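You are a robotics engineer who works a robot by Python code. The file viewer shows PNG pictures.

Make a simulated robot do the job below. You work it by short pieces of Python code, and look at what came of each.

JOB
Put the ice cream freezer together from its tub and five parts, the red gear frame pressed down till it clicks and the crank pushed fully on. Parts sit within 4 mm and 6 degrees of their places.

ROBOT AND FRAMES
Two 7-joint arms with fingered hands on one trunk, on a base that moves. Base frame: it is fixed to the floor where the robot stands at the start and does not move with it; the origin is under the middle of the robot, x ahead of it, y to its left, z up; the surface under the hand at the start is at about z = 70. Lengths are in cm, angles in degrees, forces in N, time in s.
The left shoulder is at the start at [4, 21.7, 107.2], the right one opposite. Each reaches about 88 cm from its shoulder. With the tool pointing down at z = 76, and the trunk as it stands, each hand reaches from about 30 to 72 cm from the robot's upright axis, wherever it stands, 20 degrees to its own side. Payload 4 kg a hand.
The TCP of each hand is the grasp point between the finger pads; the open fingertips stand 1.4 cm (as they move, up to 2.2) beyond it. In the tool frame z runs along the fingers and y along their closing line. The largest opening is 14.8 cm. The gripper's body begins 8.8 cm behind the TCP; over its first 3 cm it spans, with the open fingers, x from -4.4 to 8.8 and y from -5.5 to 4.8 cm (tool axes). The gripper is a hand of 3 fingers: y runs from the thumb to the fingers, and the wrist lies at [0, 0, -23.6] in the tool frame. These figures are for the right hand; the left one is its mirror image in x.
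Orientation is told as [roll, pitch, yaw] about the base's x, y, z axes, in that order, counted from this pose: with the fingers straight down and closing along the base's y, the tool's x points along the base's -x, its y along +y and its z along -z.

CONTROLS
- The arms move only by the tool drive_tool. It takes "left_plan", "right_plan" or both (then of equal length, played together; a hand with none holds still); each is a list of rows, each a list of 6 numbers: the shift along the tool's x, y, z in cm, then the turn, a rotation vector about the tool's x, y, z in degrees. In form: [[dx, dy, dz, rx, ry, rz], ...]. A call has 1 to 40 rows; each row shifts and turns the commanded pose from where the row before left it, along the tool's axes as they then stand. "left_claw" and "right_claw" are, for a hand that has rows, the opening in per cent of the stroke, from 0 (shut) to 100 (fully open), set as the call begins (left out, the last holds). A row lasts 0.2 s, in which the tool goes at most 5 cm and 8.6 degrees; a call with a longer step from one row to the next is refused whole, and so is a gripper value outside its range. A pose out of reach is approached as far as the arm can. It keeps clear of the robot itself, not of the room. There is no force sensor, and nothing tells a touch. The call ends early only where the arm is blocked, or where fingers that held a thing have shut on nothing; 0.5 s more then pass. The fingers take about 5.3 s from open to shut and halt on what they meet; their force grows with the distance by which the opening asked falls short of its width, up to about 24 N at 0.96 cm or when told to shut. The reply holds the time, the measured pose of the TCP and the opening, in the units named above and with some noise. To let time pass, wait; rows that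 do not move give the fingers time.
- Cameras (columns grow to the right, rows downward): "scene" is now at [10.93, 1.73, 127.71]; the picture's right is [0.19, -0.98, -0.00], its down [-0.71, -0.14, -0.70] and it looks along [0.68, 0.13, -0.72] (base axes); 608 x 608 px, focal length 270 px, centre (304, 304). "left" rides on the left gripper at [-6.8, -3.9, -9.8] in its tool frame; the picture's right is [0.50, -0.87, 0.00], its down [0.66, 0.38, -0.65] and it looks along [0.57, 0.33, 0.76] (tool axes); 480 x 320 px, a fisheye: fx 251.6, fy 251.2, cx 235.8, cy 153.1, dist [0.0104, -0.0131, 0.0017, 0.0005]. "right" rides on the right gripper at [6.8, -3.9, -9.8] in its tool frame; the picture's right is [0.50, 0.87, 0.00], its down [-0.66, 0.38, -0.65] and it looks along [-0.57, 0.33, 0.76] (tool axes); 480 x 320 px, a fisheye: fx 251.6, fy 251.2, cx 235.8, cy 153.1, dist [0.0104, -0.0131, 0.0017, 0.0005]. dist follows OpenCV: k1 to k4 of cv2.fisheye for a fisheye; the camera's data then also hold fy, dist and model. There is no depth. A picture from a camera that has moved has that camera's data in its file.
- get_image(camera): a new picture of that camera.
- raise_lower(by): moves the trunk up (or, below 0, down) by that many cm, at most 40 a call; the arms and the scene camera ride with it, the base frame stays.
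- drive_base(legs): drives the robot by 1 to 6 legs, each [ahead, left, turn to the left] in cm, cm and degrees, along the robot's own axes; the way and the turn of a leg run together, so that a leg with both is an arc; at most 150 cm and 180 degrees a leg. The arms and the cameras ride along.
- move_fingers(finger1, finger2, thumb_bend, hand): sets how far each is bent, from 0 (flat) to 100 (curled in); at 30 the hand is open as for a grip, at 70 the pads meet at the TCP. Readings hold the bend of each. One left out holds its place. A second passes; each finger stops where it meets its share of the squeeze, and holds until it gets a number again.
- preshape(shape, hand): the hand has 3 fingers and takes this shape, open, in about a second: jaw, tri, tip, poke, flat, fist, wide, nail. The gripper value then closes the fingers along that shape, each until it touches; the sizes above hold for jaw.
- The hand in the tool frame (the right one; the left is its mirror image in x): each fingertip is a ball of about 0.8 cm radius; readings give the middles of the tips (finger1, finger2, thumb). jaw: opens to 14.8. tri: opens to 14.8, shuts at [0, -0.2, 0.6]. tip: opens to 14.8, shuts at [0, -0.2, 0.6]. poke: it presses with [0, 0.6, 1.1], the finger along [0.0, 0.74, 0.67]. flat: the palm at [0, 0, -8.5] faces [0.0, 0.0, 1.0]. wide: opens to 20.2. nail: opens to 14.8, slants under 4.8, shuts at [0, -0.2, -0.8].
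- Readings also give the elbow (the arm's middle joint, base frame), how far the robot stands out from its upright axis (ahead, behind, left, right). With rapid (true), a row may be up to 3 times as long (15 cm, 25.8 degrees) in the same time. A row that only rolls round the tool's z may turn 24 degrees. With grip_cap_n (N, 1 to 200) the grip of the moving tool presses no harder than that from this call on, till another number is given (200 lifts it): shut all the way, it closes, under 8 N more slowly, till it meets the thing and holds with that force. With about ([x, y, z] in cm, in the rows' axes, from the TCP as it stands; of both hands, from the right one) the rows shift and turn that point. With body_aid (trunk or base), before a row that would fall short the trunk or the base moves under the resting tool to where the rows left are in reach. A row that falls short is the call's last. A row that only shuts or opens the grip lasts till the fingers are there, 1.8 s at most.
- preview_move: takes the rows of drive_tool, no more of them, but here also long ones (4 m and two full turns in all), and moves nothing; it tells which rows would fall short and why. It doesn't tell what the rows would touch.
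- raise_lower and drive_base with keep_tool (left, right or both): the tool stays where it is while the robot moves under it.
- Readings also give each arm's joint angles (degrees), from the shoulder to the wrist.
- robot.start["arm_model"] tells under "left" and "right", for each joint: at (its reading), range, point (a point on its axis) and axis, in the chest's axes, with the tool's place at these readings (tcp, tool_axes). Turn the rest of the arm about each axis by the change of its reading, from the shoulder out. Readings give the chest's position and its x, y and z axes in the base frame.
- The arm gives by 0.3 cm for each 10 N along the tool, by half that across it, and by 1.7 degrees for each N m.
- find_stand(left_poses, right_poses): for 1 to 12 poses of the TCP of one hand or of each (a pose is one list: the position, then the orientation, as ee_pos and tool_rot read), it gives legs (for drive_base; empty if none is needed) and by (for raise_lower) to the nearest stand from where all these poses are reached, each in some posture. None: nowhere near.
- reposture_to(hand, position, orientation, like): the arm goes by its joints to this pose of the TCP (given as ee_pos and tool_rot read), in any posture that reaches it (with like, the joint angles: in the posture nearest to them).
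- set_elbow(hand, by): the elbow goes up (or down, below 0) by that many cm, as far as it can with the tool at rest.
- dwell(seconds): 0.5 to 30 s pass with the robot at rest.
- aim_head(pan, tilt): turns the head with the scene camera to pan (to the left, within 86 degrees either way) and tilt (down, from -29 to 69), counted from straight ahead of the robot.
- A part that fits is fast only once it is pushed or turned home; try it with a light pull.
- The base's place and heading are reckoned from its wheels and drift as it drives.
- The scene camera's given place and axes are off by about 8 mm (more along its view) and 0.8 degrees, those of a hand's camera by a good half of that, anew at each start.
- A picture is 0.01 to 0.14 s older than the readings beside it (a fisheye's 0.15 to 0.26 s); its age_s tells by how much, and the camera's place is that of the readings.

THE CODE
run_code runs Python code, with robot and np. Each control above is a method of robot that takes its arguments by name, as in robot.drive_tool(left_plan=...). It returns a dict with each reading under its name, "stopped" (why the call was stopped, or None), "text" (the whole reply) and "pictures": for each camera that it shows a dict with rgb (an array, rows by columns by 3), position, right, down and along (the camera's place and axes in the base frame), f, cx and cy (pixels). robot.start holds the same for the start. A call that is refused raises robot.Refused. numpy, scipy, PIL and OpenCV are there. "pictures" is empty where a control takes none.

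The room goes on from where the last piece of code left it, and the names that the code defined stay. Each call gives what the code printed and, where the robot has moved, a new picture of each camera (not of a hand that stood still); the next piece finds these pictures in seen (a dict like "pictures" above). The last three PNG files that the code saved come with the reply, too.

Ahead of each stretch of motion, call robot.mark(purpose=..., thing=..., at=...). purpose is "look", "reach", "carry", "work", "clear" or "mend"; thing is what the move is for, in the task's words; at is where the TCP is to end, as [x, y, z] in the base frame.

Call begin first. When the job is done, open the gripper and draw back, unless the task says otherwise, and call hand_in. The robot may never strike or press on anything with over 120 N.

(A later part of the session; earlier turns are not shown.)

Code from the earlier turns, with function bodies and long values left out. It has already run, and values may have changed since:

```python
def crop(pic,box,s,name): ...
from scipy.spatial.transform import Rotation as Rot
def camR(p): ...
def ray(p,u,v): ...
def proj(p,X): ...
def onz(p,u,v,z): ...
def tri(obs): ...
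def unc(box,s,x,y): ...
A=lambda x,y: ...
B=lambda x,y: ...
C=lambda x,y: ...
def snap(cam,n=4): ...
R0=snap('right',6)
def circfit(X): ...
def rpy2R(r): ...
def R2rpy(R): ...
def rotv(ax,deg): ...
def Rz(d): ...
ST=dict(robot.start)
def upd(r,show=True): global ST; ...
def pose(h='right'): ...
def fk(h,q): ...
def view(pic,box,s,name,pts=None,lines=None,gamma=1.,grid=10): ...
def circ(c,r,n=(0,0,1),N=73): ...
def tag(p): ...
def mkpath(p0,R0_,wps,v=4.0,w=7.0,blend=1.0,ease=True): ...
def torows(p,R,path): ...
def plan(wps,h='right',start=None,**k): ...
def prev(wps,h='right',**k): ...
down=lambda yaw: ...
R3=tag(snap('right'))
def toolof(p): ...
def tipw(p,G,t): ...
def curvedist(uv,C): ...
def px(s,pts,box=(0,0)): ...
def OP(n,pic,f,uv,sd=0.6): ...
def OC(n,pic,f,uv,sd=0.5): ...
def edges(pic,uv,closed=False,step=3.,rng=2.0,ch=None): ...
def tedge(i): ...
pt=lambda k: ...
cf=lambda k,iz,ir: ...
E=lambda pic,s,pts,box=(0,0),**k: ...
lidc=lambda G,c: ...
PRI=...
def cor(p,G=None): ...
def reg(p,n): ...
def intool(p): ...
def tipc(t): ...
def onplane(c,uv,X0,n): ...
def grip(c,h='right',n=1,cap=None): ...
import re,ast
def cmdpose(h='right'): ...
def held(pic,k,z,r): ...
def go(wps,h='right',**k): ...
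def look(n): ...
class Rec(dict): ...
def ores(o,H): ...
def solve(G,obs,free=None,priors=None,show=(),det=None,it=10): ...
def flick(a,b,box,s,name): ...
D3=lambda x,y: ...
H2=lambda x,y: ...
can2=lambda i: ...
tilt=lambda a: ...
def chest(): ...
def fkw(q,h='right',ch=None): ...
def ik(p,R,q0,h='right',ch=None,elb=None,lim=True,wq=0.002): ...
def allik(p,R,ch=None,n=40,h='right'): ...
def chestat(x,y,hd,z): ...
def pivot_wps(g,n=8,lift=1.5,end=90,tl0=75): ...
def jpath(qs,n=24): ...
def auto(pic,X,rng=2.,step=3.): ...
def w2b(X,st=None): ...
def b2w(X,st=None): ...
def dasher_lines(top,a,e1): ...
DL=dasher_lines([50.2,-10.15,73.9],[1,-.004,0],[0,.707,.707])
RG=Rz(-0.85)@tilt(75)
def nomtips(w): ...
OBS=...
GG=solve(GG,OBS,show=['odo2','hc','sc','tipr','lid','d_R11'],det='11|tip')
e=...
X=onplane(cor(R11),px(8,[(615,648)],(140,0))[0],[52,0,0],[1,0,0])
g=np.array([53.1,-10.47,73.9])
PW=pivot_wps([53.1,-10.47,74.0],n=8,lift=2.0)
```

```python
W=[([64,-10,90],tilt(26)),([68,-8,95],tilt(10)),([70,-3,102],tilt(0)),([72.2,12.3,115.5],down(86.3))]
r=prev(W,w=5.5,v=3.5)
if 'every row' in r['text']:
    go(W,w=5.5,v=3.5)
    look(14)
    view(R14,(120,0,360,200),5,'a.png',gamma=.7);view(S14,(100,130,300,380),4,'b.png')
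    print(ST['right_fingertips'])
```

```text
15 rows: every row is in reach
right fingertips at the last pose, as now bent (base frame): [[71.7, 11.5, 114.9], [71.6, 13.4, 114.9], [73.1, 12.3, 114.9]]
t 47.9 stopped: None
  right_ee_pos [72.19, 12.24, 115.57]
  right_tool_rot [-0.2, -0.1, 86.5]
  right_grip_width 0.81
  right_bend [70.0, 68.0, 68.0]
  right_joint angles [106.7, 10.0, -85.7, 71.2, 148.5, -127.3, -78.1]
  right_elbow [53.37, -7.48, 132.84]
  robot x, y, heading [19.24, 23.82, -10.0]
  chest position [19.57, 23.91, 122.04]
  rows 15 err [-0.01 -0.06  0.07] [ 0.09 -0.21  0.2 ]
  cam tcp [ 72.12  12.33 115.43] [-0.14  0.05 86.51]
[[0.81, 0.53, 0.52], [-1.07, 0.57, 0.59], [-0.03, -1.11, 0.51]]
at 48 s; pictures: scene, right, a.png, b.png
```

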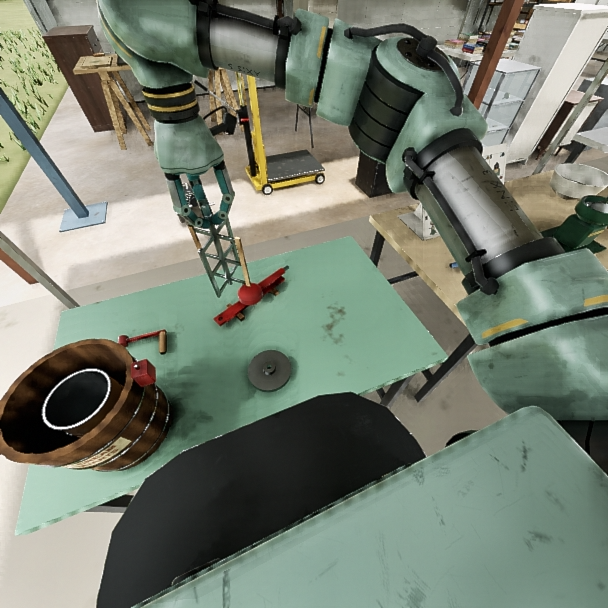

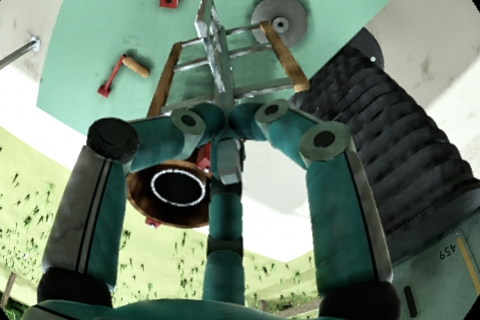

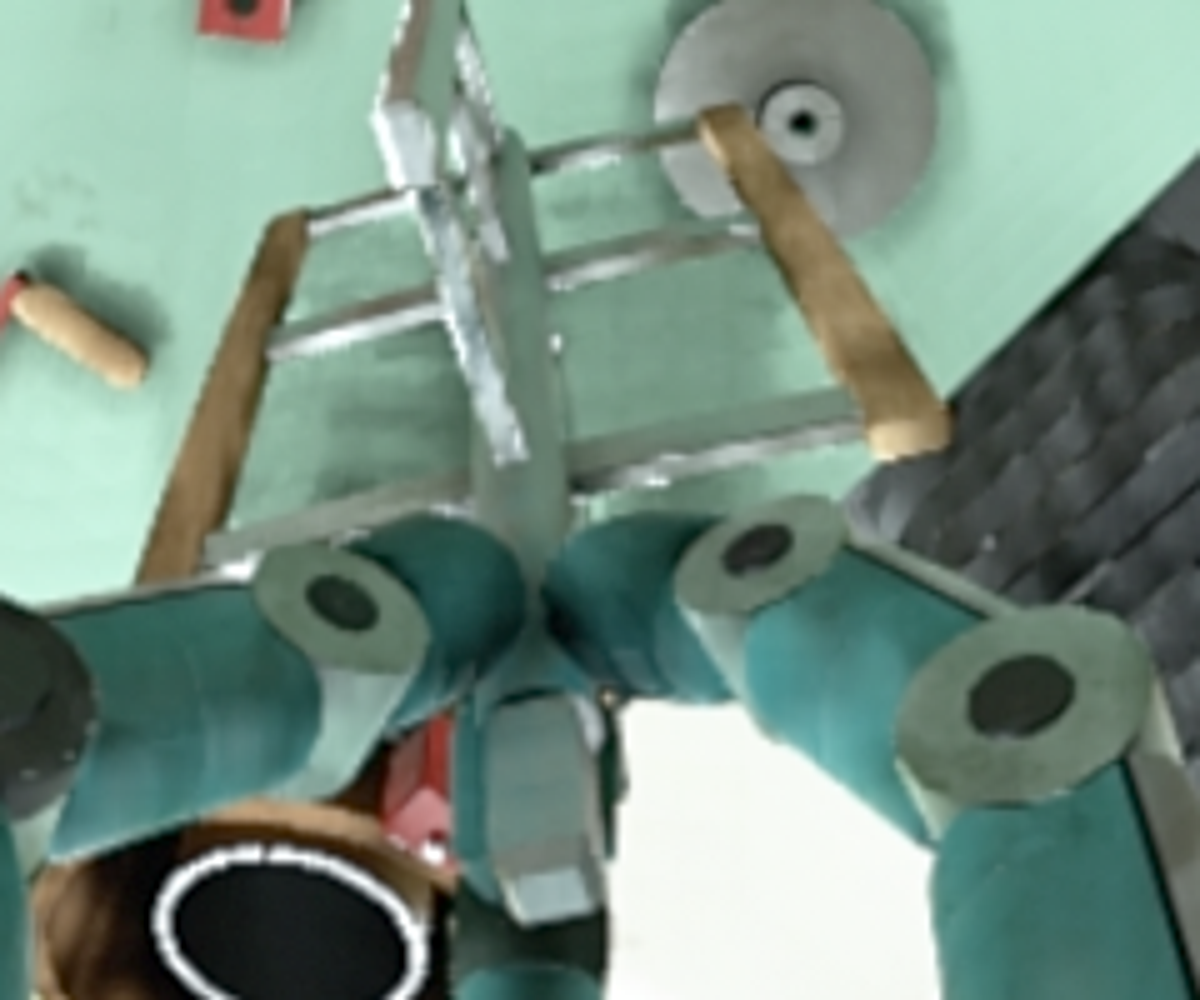

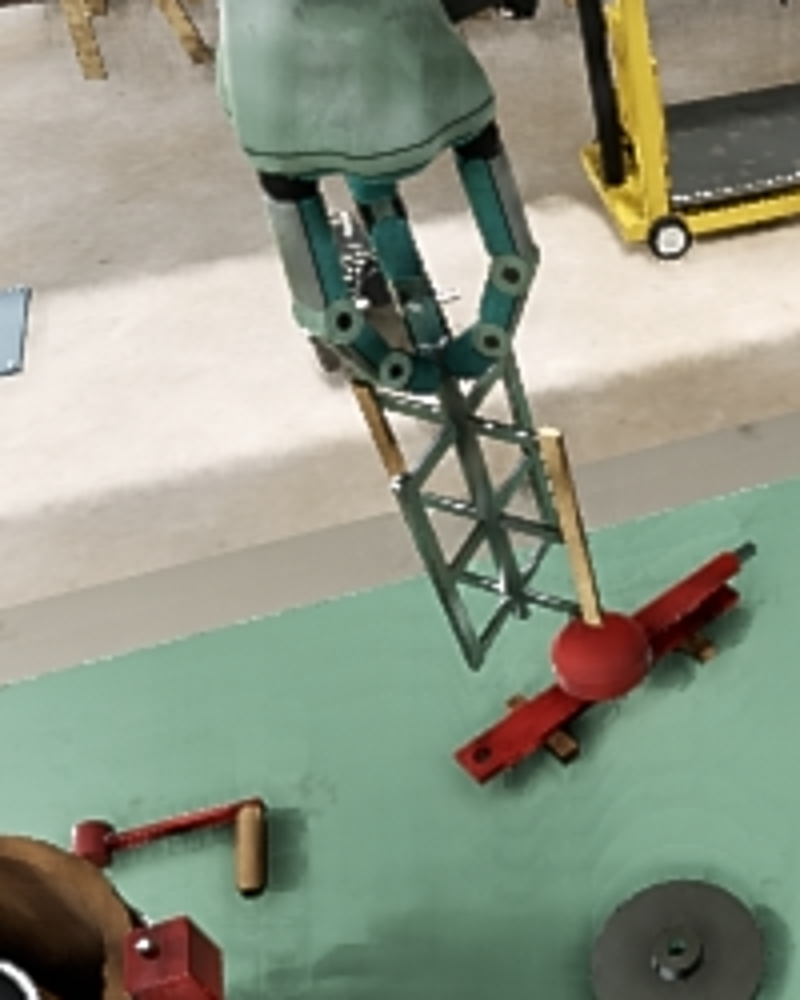

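```python
o,d=ray(cor(S14),*px(4,[(522,617)],(100,130))[0]);p=b2w(pose()[0])
t=((p-o)[:2]@d[:2])/(d[:2]@d[:2]);foot=o+t*d;print(foot,p)
assert foot[2]>95.8
upd(robot.drive_base(legs=[[0,0,38]]))
STAND=3;GG['odo3']=np.zeros(3);PRI['odo3']=(0,np.array([.7,.7,1.]))
look(15)
view(cor(R15),(100,0,380,200),5,'a.png',gamma=.7,lines=[cf('tub',2,3)(GG,0),cf('tub',2,4)(GG,0),can2(4)(GG,0)]);view(cor(S15),(150,180,320,380),6,'b.png',lines=[cf('tub',2,4)(GG,0)],gamma=.7)
```

```text
[72.14 12.92 98.64] [ 72.12  12.8  115.57]
t 50.9 stopped: None
  right_ee_pos [68.28, 47.23, 115.63]
  right_tool_rot [0.0, 0.0, 124.4]
  right_grip_width 0.81
  right_bend [69.0, 68.0, 68.0]
  right_joint angles [106.7, 10.0, -85.7, 70.9, 148.7, -127.4, -78.2]
  right_elbow [65.14, 19.99, 132.62]
  robot x, y, heading [19.37, 23.8, 27.7]
  chest position [19.49, 24.05, 122.11]
  cam tcp [ 68.18  47.29 115.6 ] [ -0.02  -0.01 124.42]
at 51 s; pictures: scene, right, left, a.png, b.png
```

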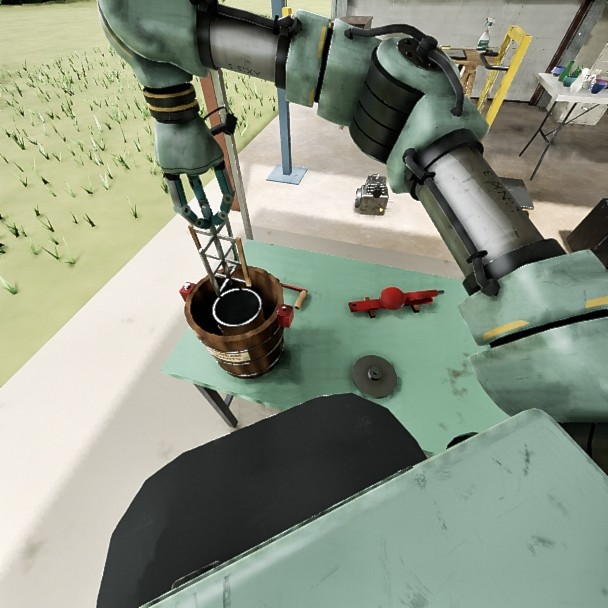

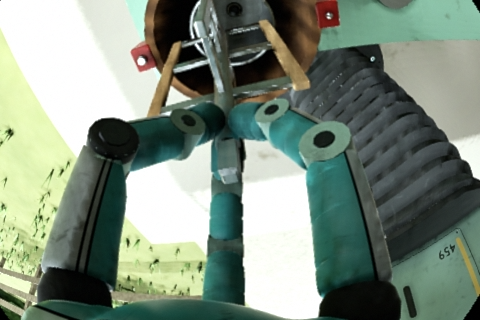

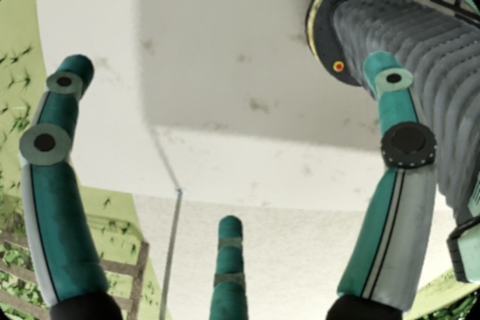

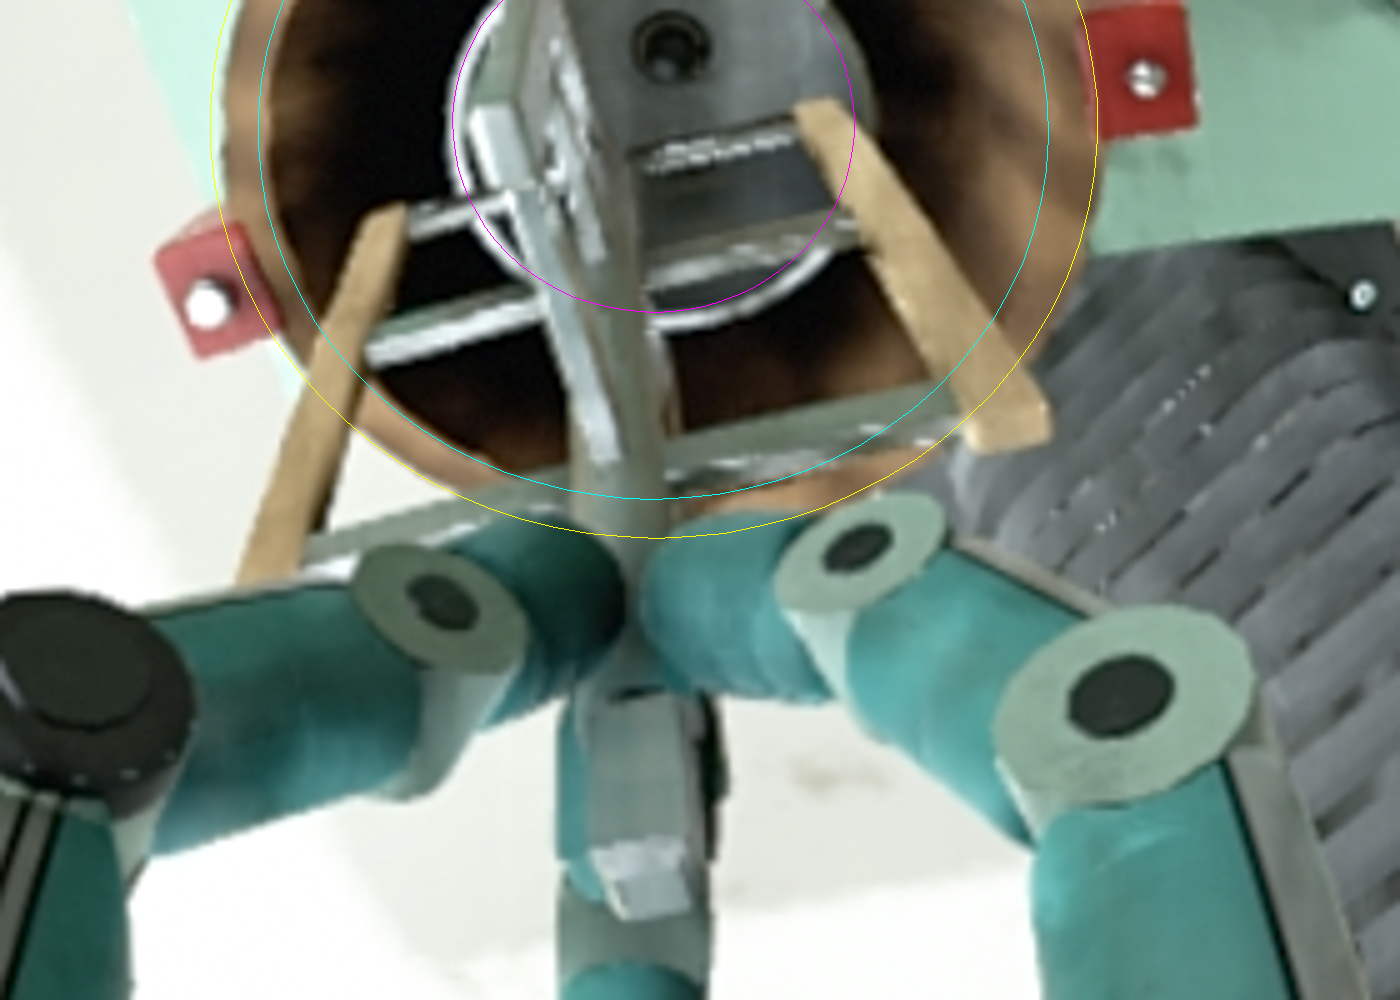

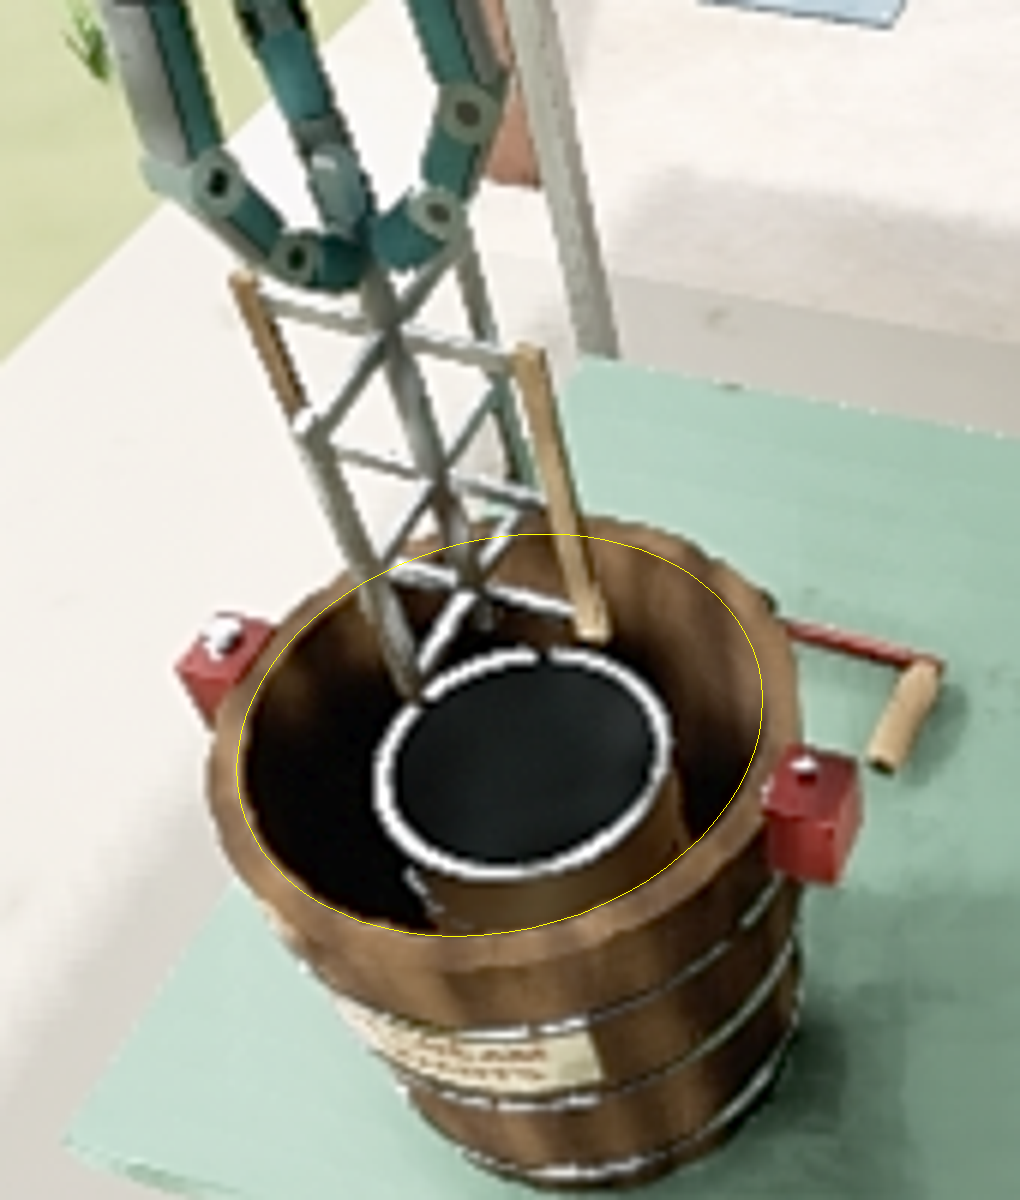

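```python
b15=(100,0);s15=(150,180)
def arc(c,r,a0,a1,n=12):
    t=np.radians(np.linspace(a0,a1,n));return np.array(c)+r*np.c_[np.cos(t),np.sin(t),0*t]
def scene_obs(S,n):
    L=GG['lid']
    return [OC('tubi S%d'%n,S,cf('tub',2,4),auto(S,arc(GG['tub'][:3],GG['tub'][4],80,215),rng=2.5))]
OBS+=scene_obs(S15,15)+[OC('lid S15',S15,cf('lid',2,3),auto(S15,arc(GG['lid'][:3],GG['lid'][3],-100,60),rng=2.5)),
 OP('pinR S15',S15,pt('pinR'),px(6,[(803,763)],s15),1),OP('pinL S15',S15,pt('pinL'),px(6,[(222,627)],s15),1),
 OP('pinR R15',R15,pt('pinR'),px(5,[(1148,80)],b15),.7),OP('pinL R15',R15,pt('pinL'),px(5,[(204,306)],b15),.7),
 OP('ring R15',R15,lambda G,c:[G['can2'][3],G['can2'][4],G['can2'][2]-G['can'][2]+G['can'][5]],px(5,[(670,47)],b15)),
 OC('can2o R15',R15,can2(3),np.r_[E(R15,5,[(490,5),(455,70),(444,130),(453,190)],b15,rng=1.2),E(R15,5,[(665,333),(740,322),(800,290),(840,250)],b15,rng=1.2)]),
 OC('tubo R15',R15,cf('tub',2,3),np.r_[E(R15,5,[(243,5),(225,80),(222,150),(228,200)],b15),E(R15,5,[(362,430),(410,470),(450,495)],b15),E(R15,5,[(1105,155),(1098,210),(1088,250)],b15)]),
 OP('lidh R14',R14,lidc,px(5,[(802,122)],(120,0))),OP('fh R14',R14,pt('fh'),px(5,[(244,2)],(120,0)),1),OP('pinR R14',R14,pt('pinR'),px(5,[(433,853)],(120,0)),1)]
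def handpose(pic,G):
    h=pic['hand'];o,R=toolof(h);st=h.get('stand',1);cp=np.array(h['position'])
    if st!=1:
        d=G['odo%d'%st];M=Rz(d[2]);f=lambda X:M@(X-[40,10,0])+[40+d[0],10+d[1],0];o=f(o);cp=f(cp);R=M@R
    d=G['d_'+h['id']];M=Rot.from_rotvec(np.radians(d[3:])).as_matrix()
    return cp+d[:3]+M@(o-cp),M@R
def inhand(G,k):g=G[k];return np.array(g[:3]),Rot.from_rotvec(np.radians([g[3],g[4],0])).as_matrix()@Rz(g[5])
def hp(pic,k,f):
    def F(G,c):
        o,R=handpose(pic,G);t,M=inhand(G,k);return o+(t+np.array(f(G))@M.T)@R.T
    return F
GG['hd']=np.array([0,0,-2.4,0,0,45.]);GG['dm']=np.array([4.7,5.8,19.9,6.4,19.3,21.2]);PRI['dm']=(GG['dm'].copy(),np.array([.2,.3,.3,.4,.4,.4]))
print(pose()[1]@Rz(45)[:,0])
DO=[]
for n,pic,s,bx,uv,f in [('top',R15,5,b15,(650,895),lambda G:[0,0,0]),('wRt',R15,5,b15,(1012,428),lambda G:[G['dm'][0],0,G['dm'][1]]),
 ('wRb',R15,5,b15,(818,112),lambda G:[G['dm'][0],0,G['dm'][2]]),('wLb',R15,5,b15,(390,218),lambda G:[-G['dm'][0],0,G['dm'][2]]),('mt',R15,5,b15,(503,145),lambda G:[0,-G['dm'][0],G['dm'][1]]),
 ('wRt',S15,6,s15,(530,352),lambda G:[G['dm'][0],0,G['dm'][1]]),('wRb',S15,6,s15,(594,634),lambda G:[G['dm'][0],0,G['dm'][2]]),('wLt',S15,6,s15,(243,280),lambda G:[-G['dm'][0],0,G['dm'][1]]),
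 ('mt',S15,6,s15,(303,425),lambda G:[0,G['dm'][0],G['dm'][1]]),('mb',S15,6,s15,(415,690),lambda G:[0,G['dm'][0],G['dm'][2]]),('xt',S15,6,s15,(388,332),lambda G:[0,0,G['dm'][3]]),('xb',S15,6,s15,(470,590),lambda G:[0,0,G['dm'][4]]),('tip',S15,6,s15,(485,625),lambda G:[0,0,G['dm'][5]])]:
    DO.append(OP('d%s %s'%(n,pic['id']),pic,hp(pic,'hd',f),px(s,[uv],bx),1.))
GG=solve(GG,OBS+DO,show=['odo3','hc','sc','hd','dm','can2','tub','pinR','pinL','d_R15'],det='15|14')
o,R=handpose(R15,GG);t,M=inhand(GG,'hd');print('axis',R@M[:,2],'wood heading',np.degrees(np.arctan2(*(R@M[:,0])[[1,0]])),'top',o+R@t,'blade bottom',o+R@(t+M[:,2]*19.9))
d=GG['pinR']-GG['pinL'];print('ears',np.degrees(np.arctan2(d[1],d[0])),np.linalg.norm(d))
```

```text
[-0.18 -0.98  0.  ]
odo3 [0.11 0.12 0.06] +- [0.16 0.14 0.21]
hc [ 0.5   0.32  0.33 -0.36 -0.09 -0.5 ] +- [0.02 0.05 0.07 0.07 0.08 0.08]
sc [-1.09 -0.42 -0.39  0.68 -0.07  0.55] +- [0.15 0.14 0.12 0.11 0.11 0.1 ]
hd [-0.27  0.43 -2.41  6.02  1.12 46.43] +- [0.08 0.05 0.12 0.29 0.32 0.48]
dm [ 4.76  5.85 19.82  6.5  19.23 21.3 ] +- [0.04 0.1  0.19 0.22 0.27 0.28]
can2 [68.25 47.75 90.53 68.24 47.66] +- [0.05 0.06 0.11 0.09 0.1 ]
tub [68.21 47.72 93.39 11.46 10.15 72.18  4.55  9.5 ] +- [0.05 0.05 0.08 0.03 0.02 0.27 0.05 1.  ]
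pinR [65.87 35.59 94.54] +- [0.08 0.08 0.12]
pinL [70.54 59.9  94.62] +- [0.09 0.13 0.15]
d_R15 [ 0.02 -0.01 -0.01 -0.   -0.02  0.  ] +- [0.07 0.06 0.06 0.09 0.09 0.1 ]
   tubi S15         n=31 mean 0.01 rms 0.19 
   lid S15          n=19 mean -0.04 rms 0.45 
   pinR S15         n=2 mean 0.36 rms 0.41 [0.17 0.56]
   pinL S15         n=2 mean -0.08 rms 0.34 [-0.41  0.25]
   pinR R15         n=2 mean 0.10 rms 0.13 [0.19 0.02]
   pinL R15         n=2 mean 0.21 rms 0.30 [0.42 0.01]
   ring R15         n=2 mean 0.31 rms 0.31 [0.27 0.35]
   can2o R15        n=15 mean -0.16 rms 0.33 
   tubo R15         n=26 mean 0.09 rms 0.30 
   lidh R14         n=2 mean -0.12 rms 0.30 [ 0.16 -0.39]
   fh R14           n=2 mean -1.41 rms 1.58 [-0.7  -2.12]
   pinR R14         n=2 mean -0.29 rms 0.31 [-0.41 -0.16]
   dtop R15         n=2 mean 0.03 rms 0.07 [ 0.09 -0.03]
   dwRt R15         n=2 mean -0.11 rms 0.25 [-0.33  0.11]
   dwRb R15         n=2 mean -0.14 rms 0.15 [-0.09 -0.19]
   dwLb R15         n=2 mean 0.20 rms 0.38 [-0.11  0.52]
   dmt R15          n=2 mean 0.04 rms 0.23 [ 0.26 -0.19]
   dwRt S15         n=2 mean -0.28 rms 0.39 [-0.55 -0.01]
   dwRb S15         n=2 mean -0.08 rms 0.17 [ 0.07 -0.23]
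   dwLt S15         n=2 mean -0.22 rms 0.22 [-0.25 -0.19]
   dmt S15          n=2 mean -0.08 rms 0.09 [-0.03 -0.13]
   dmb S15          n=2 mean 0.99 rms 1.12 [0.49 1.5 ]
   dxt S15          n=2 mean -0.10 rms 0.10 [-0.07 -0.13]
   dxb S15          n=2 mean 0.32 rms 0.46 [ 0.65 -0.02]
   dtip S15         n=2 mean -0.12 rms 0.18 [ 0.02 -0.26]
axis [ 0.1   0.04 -0.99] wood heading -101.79869991226688 top [ 67.76  47.41 117.99] blade bottom [69.71 48.28 98.21]
ears -100.87750314975324 24.751685419037262
at 51 s; pictures: none, as the robot has not moved
```

```python
def Rw2b(R):return R if STAND==1 else Rz(-GG['odo%d'%STAND][2])@R
def place(k,X,Ro):
    t,M=inhand(GG,k);R=Ro@M.T;return w2b(np.array(X)-R@t),Rw2b(R)
def downobj(h):return Rz(h)@np.diag([1.,-1,-1])
CX=GG['can2'][:2].copy()
tg=place('hd',[*CX,111.1],downobj(-100.8));print(tg[0],R2rpy(tg[1]))
r=prev([tg,place('hd',[*CX,93],downobj(-100.8))])
if 'every row' in r['text']:
    go([tg],v=2.5,w=2.5)
    look(16)
    def dlines(pic,k):
        o,R=handpose(pic,GG);t,M=inhand(GG,k);M=R@M;top=o+R@t;m=GG['dm'];L=[np.linspace(top,top+m[5]*M[:,2],10)]
        for e in (M[:,0],M[:,1]):
            q=[top+m[1]*M[:,2]+m[0]*e,top+m[2]*M[:,2]+m[0]*e,top+m[2]*M[:,2]-m[0]*e,top+m[1]*M[:,2]-m[0]*e]
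            L.append(np.concatenate([np.linspace(q[i],q[i+1],8) for i in range(3)]))
        return L
    view(cor(R16),(100,0,380,200),5,'a.png',gamma=.7,lines=dlines(R16,'hd')+[can2(4)(GG,0)],pts=[GG['pinR'],GG['pinL']]);view(cor(S16),(170,210,310,350),8,'b.png',lines=dlines(R16,'hd')+[can2(4)(GG,0)],gamma=.7)
```

```text
[ 68.46  47.52 108.66] [  6.02  -1.11 125.52]
8 rows: every row is in reach
right fingertips at the last pose, as now bent (base frame): [[68.4, 46.7, 90.1], [67.2, 48.2, 90.0], [69.0, 48.2, 90.0]]
t 52.5 stopped: None
  right_ee_pos [68.38, 47.37, 108.61]
  right_tool_rot [5.7, -1.0, 125.5]
  right_grip_width 0.77
  right_bend [69.0, 68.0, 68.0]
  right_joint angles [98.6, 9.3, -85.5, 68.3, 145.5, -126.2, -82.4]
  right_elbow [66.12, 21.12, 127.9]
  robot x, y, heading [19.37, 23.79, 27.7]
  chest position [19.49, 24.05, 122.11]
  rows 4 err [-0.08 -0.15 -0.05] [ 0.09 -0.33 -0.02]
  cam tcp [ 68.41  47.46 108.59] [  5.75  -1.04 125.55]
at 52 s; pictures: scene, right, a.png, b.png
```

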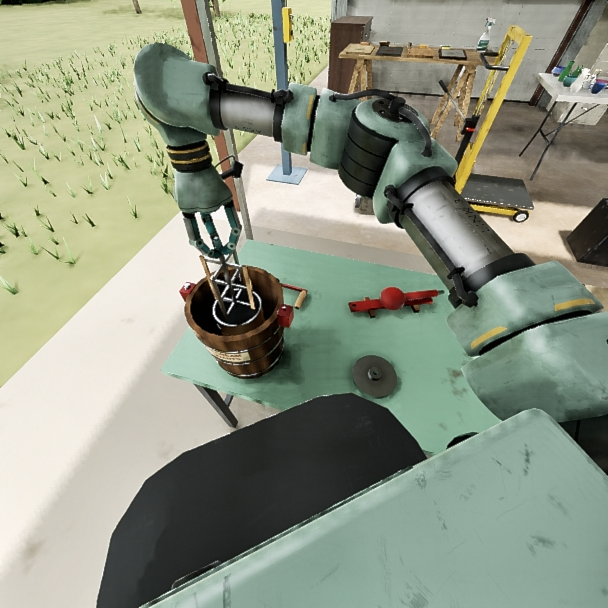

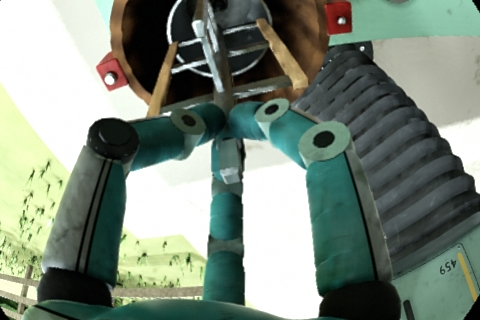

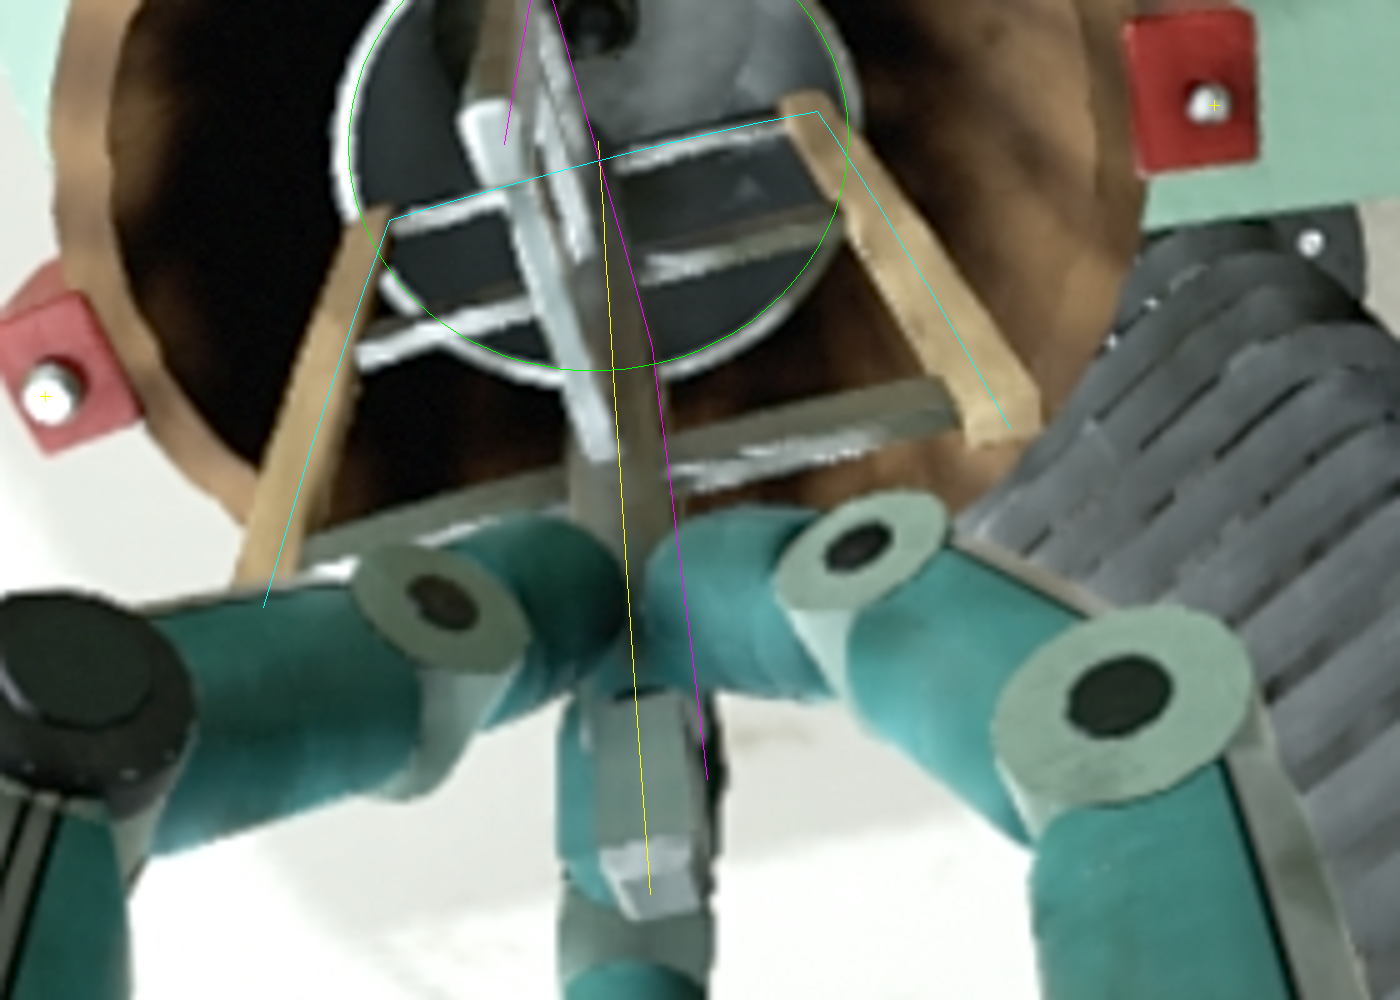

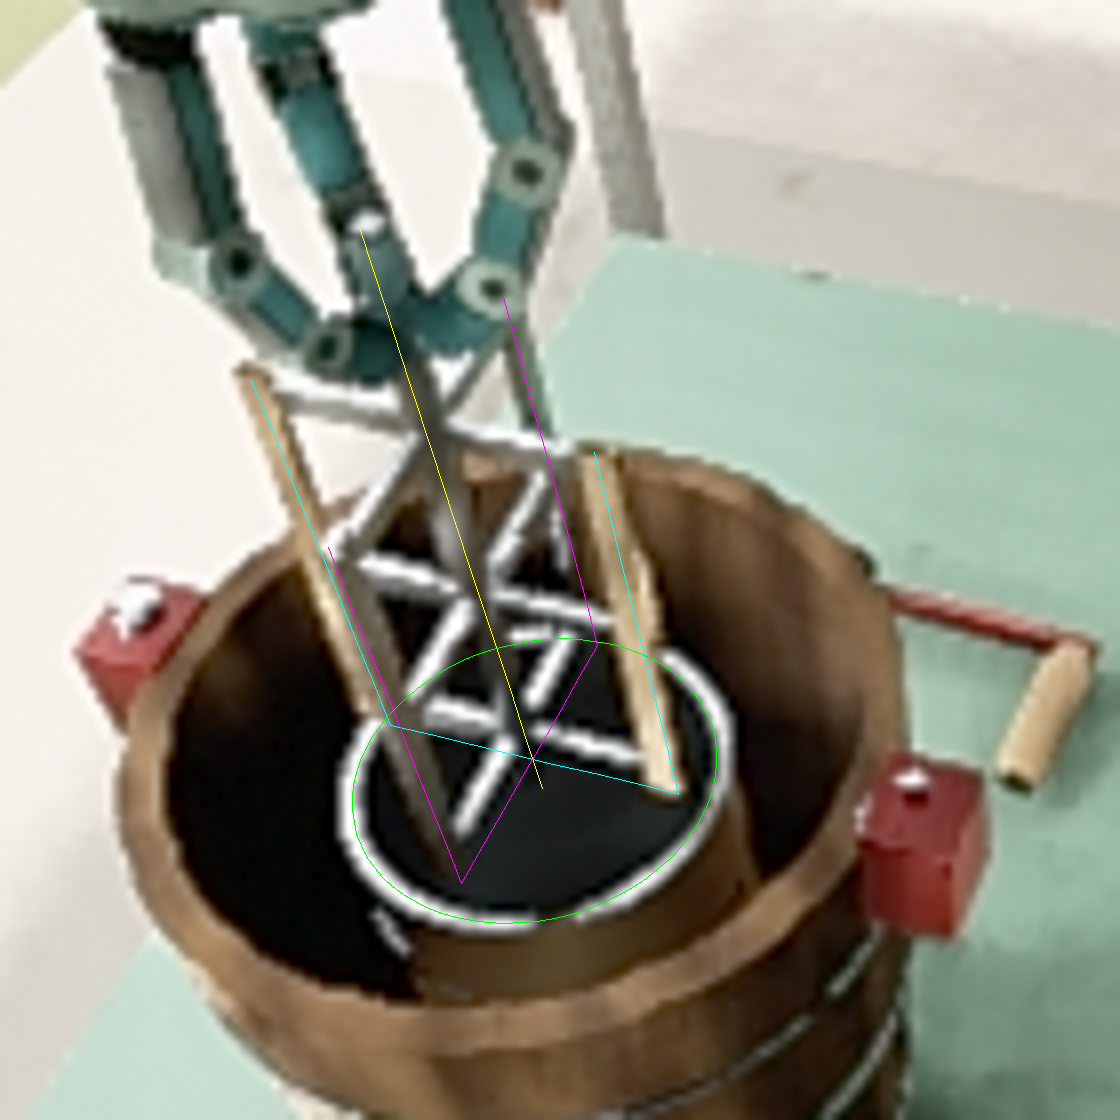

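```python
s16=(170,210)
DF=dict(top=lambda G:[0,0,0],wRt=lambda G:[G['dm'][0],0,G['dm'][1]],wRb=lambda G:[G['dm'][0],0,G['dm'][2]],wLb=lambda G:[-G['dm'][0],0,G['dm'][2]],wLt=lambda G:[-G['dm'][0],0,G['dm'][1]],
 mft=lambda G:[0,-G['dm'][0],G['dm'][1]],mnt=lambda G:[0,G['dm'][0],G['dm'][1]],mnb=lambda G:[0,G['dm'][0],G['dm'][2]],xt=lambda G:[0,0,G['dm'][3]],xb=lambda G:[0,0,G['dm'][4]])
def dobs(k,pic,s,bx,**pts):return [OP('d%s %s'%(n,pic['id']),pic,hp(pic,k,DF[n]),px(s,[uv],bx),.7) for n,uv in pts.items()]
GG['hd2']=GG['hd'].copy()
DO2=dobs('hd2',R16,5,b15,top=(660,893),wRt=(1003,422),wRb=(803,103),wLb=(372,217),mft=(492,141))+dobs('hd2',S16,8,s16,top=(367,222),wRt=(597,452),wRb=(665,788),wLt=(250,372),wLb=(375,715),mnt=(325,548),xt=(430,424),xb=(516,730))
OBS=[o for o in OBS if o['n']!='fh R14']
OBS+=scene_obs(S16,16)+[OP('pinR R16',R16,pt('pinR'),px(5,[(1213,105)],b15),.7),OP('pinL R16',R16,pt('pinL'),px(5,[(45,398)],b15),.7),
 OC('can2i R16',R16,can2(4),np.r_[E(R16,5,[(400,10),(362,75),(351,145),(360,205)],b15,rng=1.2),E(R16,5,[(675,360),(750,325),(810,265)],b15,rng=1.2),E(R16,5,[(475,342),(540,365)],b15,rng=1.2)]),
 OC('can2o R16',R16,can2(3),np.r_[E(R16,5,[(378,5),(343,70),(333,145),(342,215)],b15,rng=1.2),E(R16,5,[(680,378),(760,341),(825,275)],b15,rng=1.2),E(R16,5,[(825,8),(852,60),(864,120)],b15,rng=1.2)])]
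GG=solve(GG,OBS+DO+DO2,show=['odo3','hd2','dm','can2','d_R16'],det='16')
def dstate(pic,k):
    o,R=handpose(pic,GG);t,M=inhand(GG,k);print('axis',R@M[:,2],'wood heading',np.degrees(np.arctan2(*(R@M[:,0])[[1,0]])),'top',o+R@t,'blade bottom',o+R@(t+M[:,2]*19.9))
dstate(R16,'hd2')
```

```text
odo3 [0.11 0.13 0.04] +- [0.15 0.13 0.2 ]
hd2 [-0.23  0.49 -2.4   7.29  0.64 46.21] +- [0.06 0.04 0.1  0.21 0.23 0.36]
dm [ 4.78  5.85 19.89  6.42 19.04 21.28] +- [0.03 0.06 0.13 0.15 0.2  0.28]
can2 [68.23 47.75 90.55 68.23 47.67] +- [0.05 0.06 0.11 0.09 0.1 ]
d_R16 [ 0.02 -0.    0.01  0.01 -0.02 -0.01] +- [0.06 0.06 0.05 0.09 0.09 0.1 ]
   tubi S16         n=31 mean 0.08 rms 0.21 
   pinR R16         n=2 mean 0.20 rms 0.20 [0.18 0.22]
   pinL R16         n=2 mean 0.09 rms 0.13 [ 0.19 -0.01]
   can2i R16        n=28 mean 0.21 rms 0.25 
   can2o R16        n=29 mean -0.14 rms 0.24 
   dtop R16         n=2 mean -0.13 rms 0.26 [-0.36  0.1 ]
   dwRt R16         n=2 mean -0.05 rms 0.32 [ 0.27 -0.36]
   dwRb R16         n=2 mean -0.33 rms 0.58 [-0.81  0.15]
   dwLb R16         n=2 mean 0.13 rms 0.44 [-0.29  0.54]
   dmft R16         n=2 mean 0.32 rms 0.43 [0.6  0.04]
   dtop S16         n=2 mean -0.12 rms 0.41 [-0.51  0.28]
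   dwRt S16         n=2 mean -0.20 rms 0.20 [-0.14 -0.25]
   dwRb S16         n=2 mean 0.32 rms 0.59 [ 0.82 -0.18]
   dwLt S16         n=2 mean -0.01 rms 0.03 [-0.04  0.01]
   dwLb S16         n=2 mean 0.38 rms 0.62 [ 0.87 -0.11]
   dmnt S16         n=2 mean -0.00 rms 0.50 [ 0.5 -0.5]
   dxt S16          n=2 mean -0.10 rms 0.48 [-0.57  0.37]
   dxb S16          n=2 mean 0.41 rms 0.41 [0.47 0.34]
axis [ 0.02  0.02 -1.  ] wood heading -100.60342952623442 top [ 68.21  47.61 111.04] blade bottom [68.58 48.04 91.15]
at 52 s; pictures: none, as the robot has not moved
```

```python
def biased(pic,tg,cp):
    o,R=handpose(pic,GG);o=w2b(o);R=Rw2b(R)
    return tg[0]+(cp[0]-o),cp[1]@R.T@tg[1]
cp=cmdpose();CX=GG['can2'][:2].copy()
W=[biased(R16,place('hd2',[CX[0]-.05,CX[1]-.05,111.0],downobj(-100.8)),cp),biased(R16,place('hd2',[CX[0]-.05,CX[1]-.05,108.5],downobj(-100.8)),cp)]
print(W[0][0]-cp[0])
go(W,v=0.8,w=0.6,blend=0.3,start=cp)
look(17)
flick(R16,R17,(100,0,380,200),4,'a.png');view(cor(S17),(170,210,310,350),7,'b.png',lines=dlines(R17,'hd2')+[can2(4)(GG,0)],gamma=.7)
```

```text
[-0.08  0.03 -0.04]
t 54.5 stopped: None
  right_ee_pos [68.44, 47.68, 106.15]
  right_tool_rot [7.4, -0.7, 125.4]
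  right_grip_width 0.76
  right_bend [69.0, 68.0, 68.0]
  right_joint angles [95.9, 8.4, -85.8, 66.6, 143.9, -125.8, -83.7]
  right_elbow [66.18, 21.44, 126.03]
  robot x, y, heading [19.37, 23.8, 27.7]
  chest position [19.5, 24.05, 122.11]
  rows 7 err [0.03 0.12 0.01] [ 0.08 -0.17  0.11]
  cam tcp [ 68.51  47.57 106.01] [  7.39  -0.8  125.4 ]
at 54 s; pictures: scene, right, a.png, b.png
```

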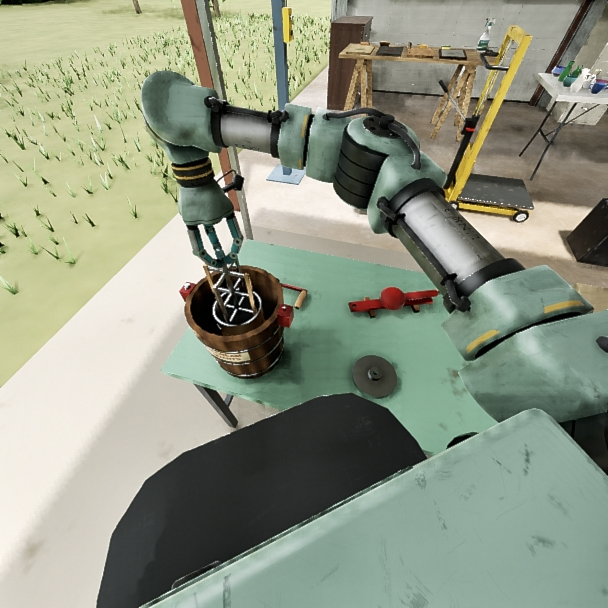

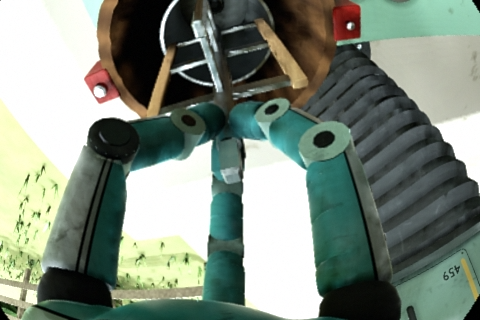

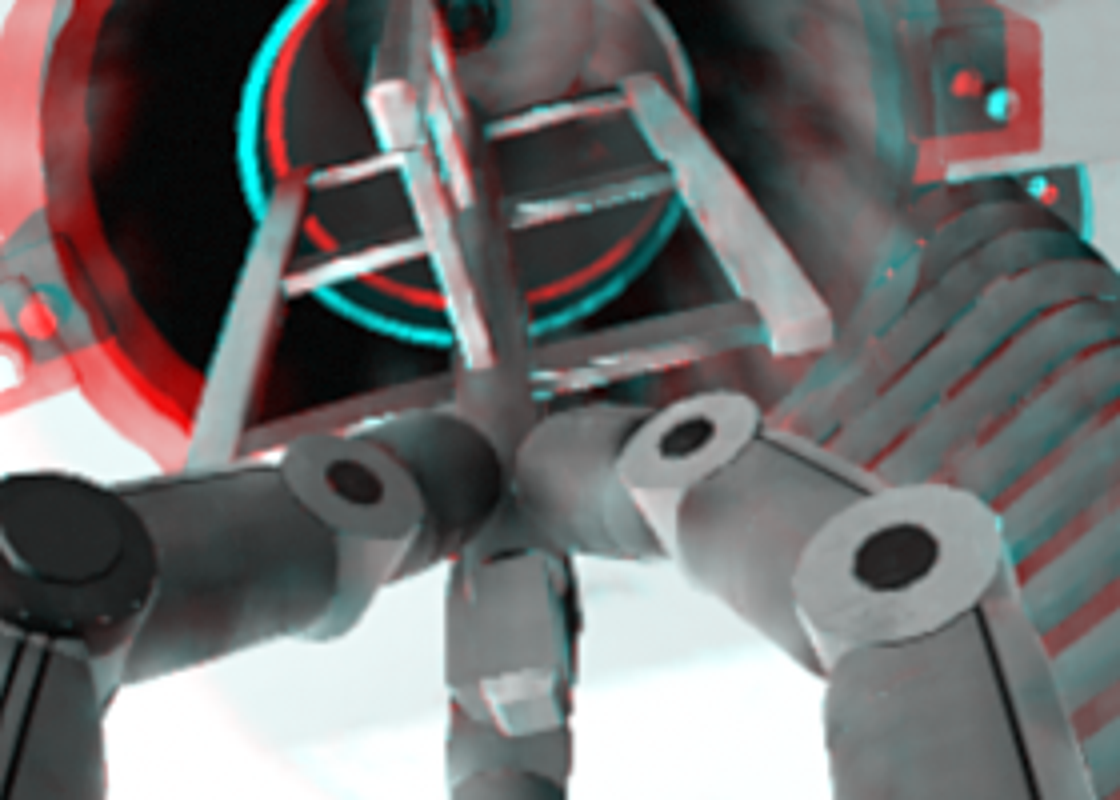

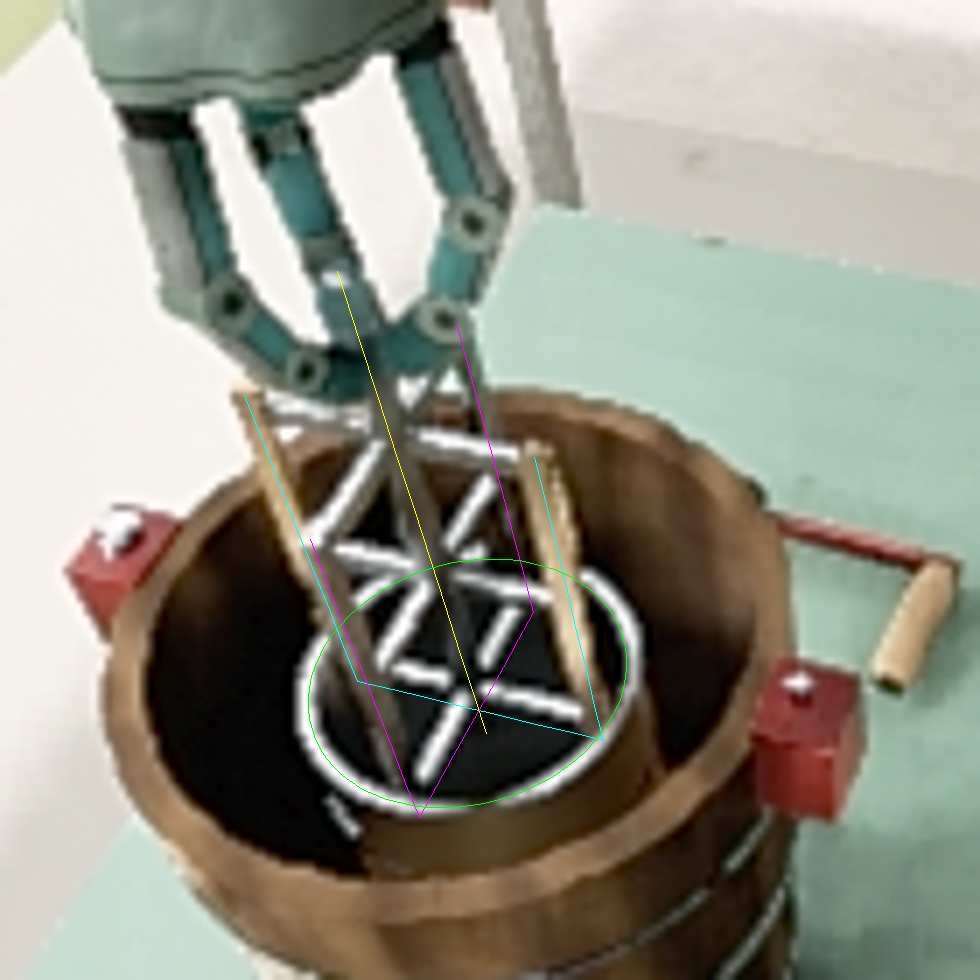

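```python
cp=cmdpose()
pa=mkpath(*cp,[(cp[0]+[0,0,-12],cp[1])],v=3)+[(cp[0]+[0,0,-12-.5*i],cp[1]) for i in (1,2,3)]
def run(pa,cp,h='right',**a):
    r=upd(robot.drive_tool(**{h+'_plan':torows(*cp,pa)},**a));p,R=pose(h)
    print('  rows',len(pa),'err',p-pa[-1][0],np.degrees(Rot.from_matrix(R@pa[-1][1].T).as_rotvec()));return r
run(pa,cp)
look(18);dstate(R18,'hd2')
flick(R17,R18,(100,0,380,200),4,'a.png');view(cor(R18),(0,0,480,320),3,'b.png',lines=[can2(4)(GG,0)],gamma=.7)
```

```text
t 57.5 stopped: None
  right_ee_pos [68.49, 47.69, 92.61]
  right_tool_rot [7.6, -0.7, 125.4]
  right_grip_width 0.76
  right_bend [69.0, 68.0, 68.0]
  right_joint angles [80.4, 8.1, -83.8, 66.5, 124.4, -116.4, -90.6]
  right_elbow [66.1, 21.62, 116.14]
  robot x, y, heading [19.37, 23.8, 27.7]
  chest position [19.5, 24.06, 122.11]
  rows 8 err [ 0.06  0.12 -0.  ] [-0.03 -0.    0.13]
  cam tcp [68.48 47.64 92.48] [  7.63  -0.67 125.41]
axis [-0.01 -0.   -1.  ] wood heading -100.70869263409658 top [68.31 47.85 94.92] blade bottom [68.21 47.79 75.03]
at 58 s; pictures: scene, right, a.png, b.png
```

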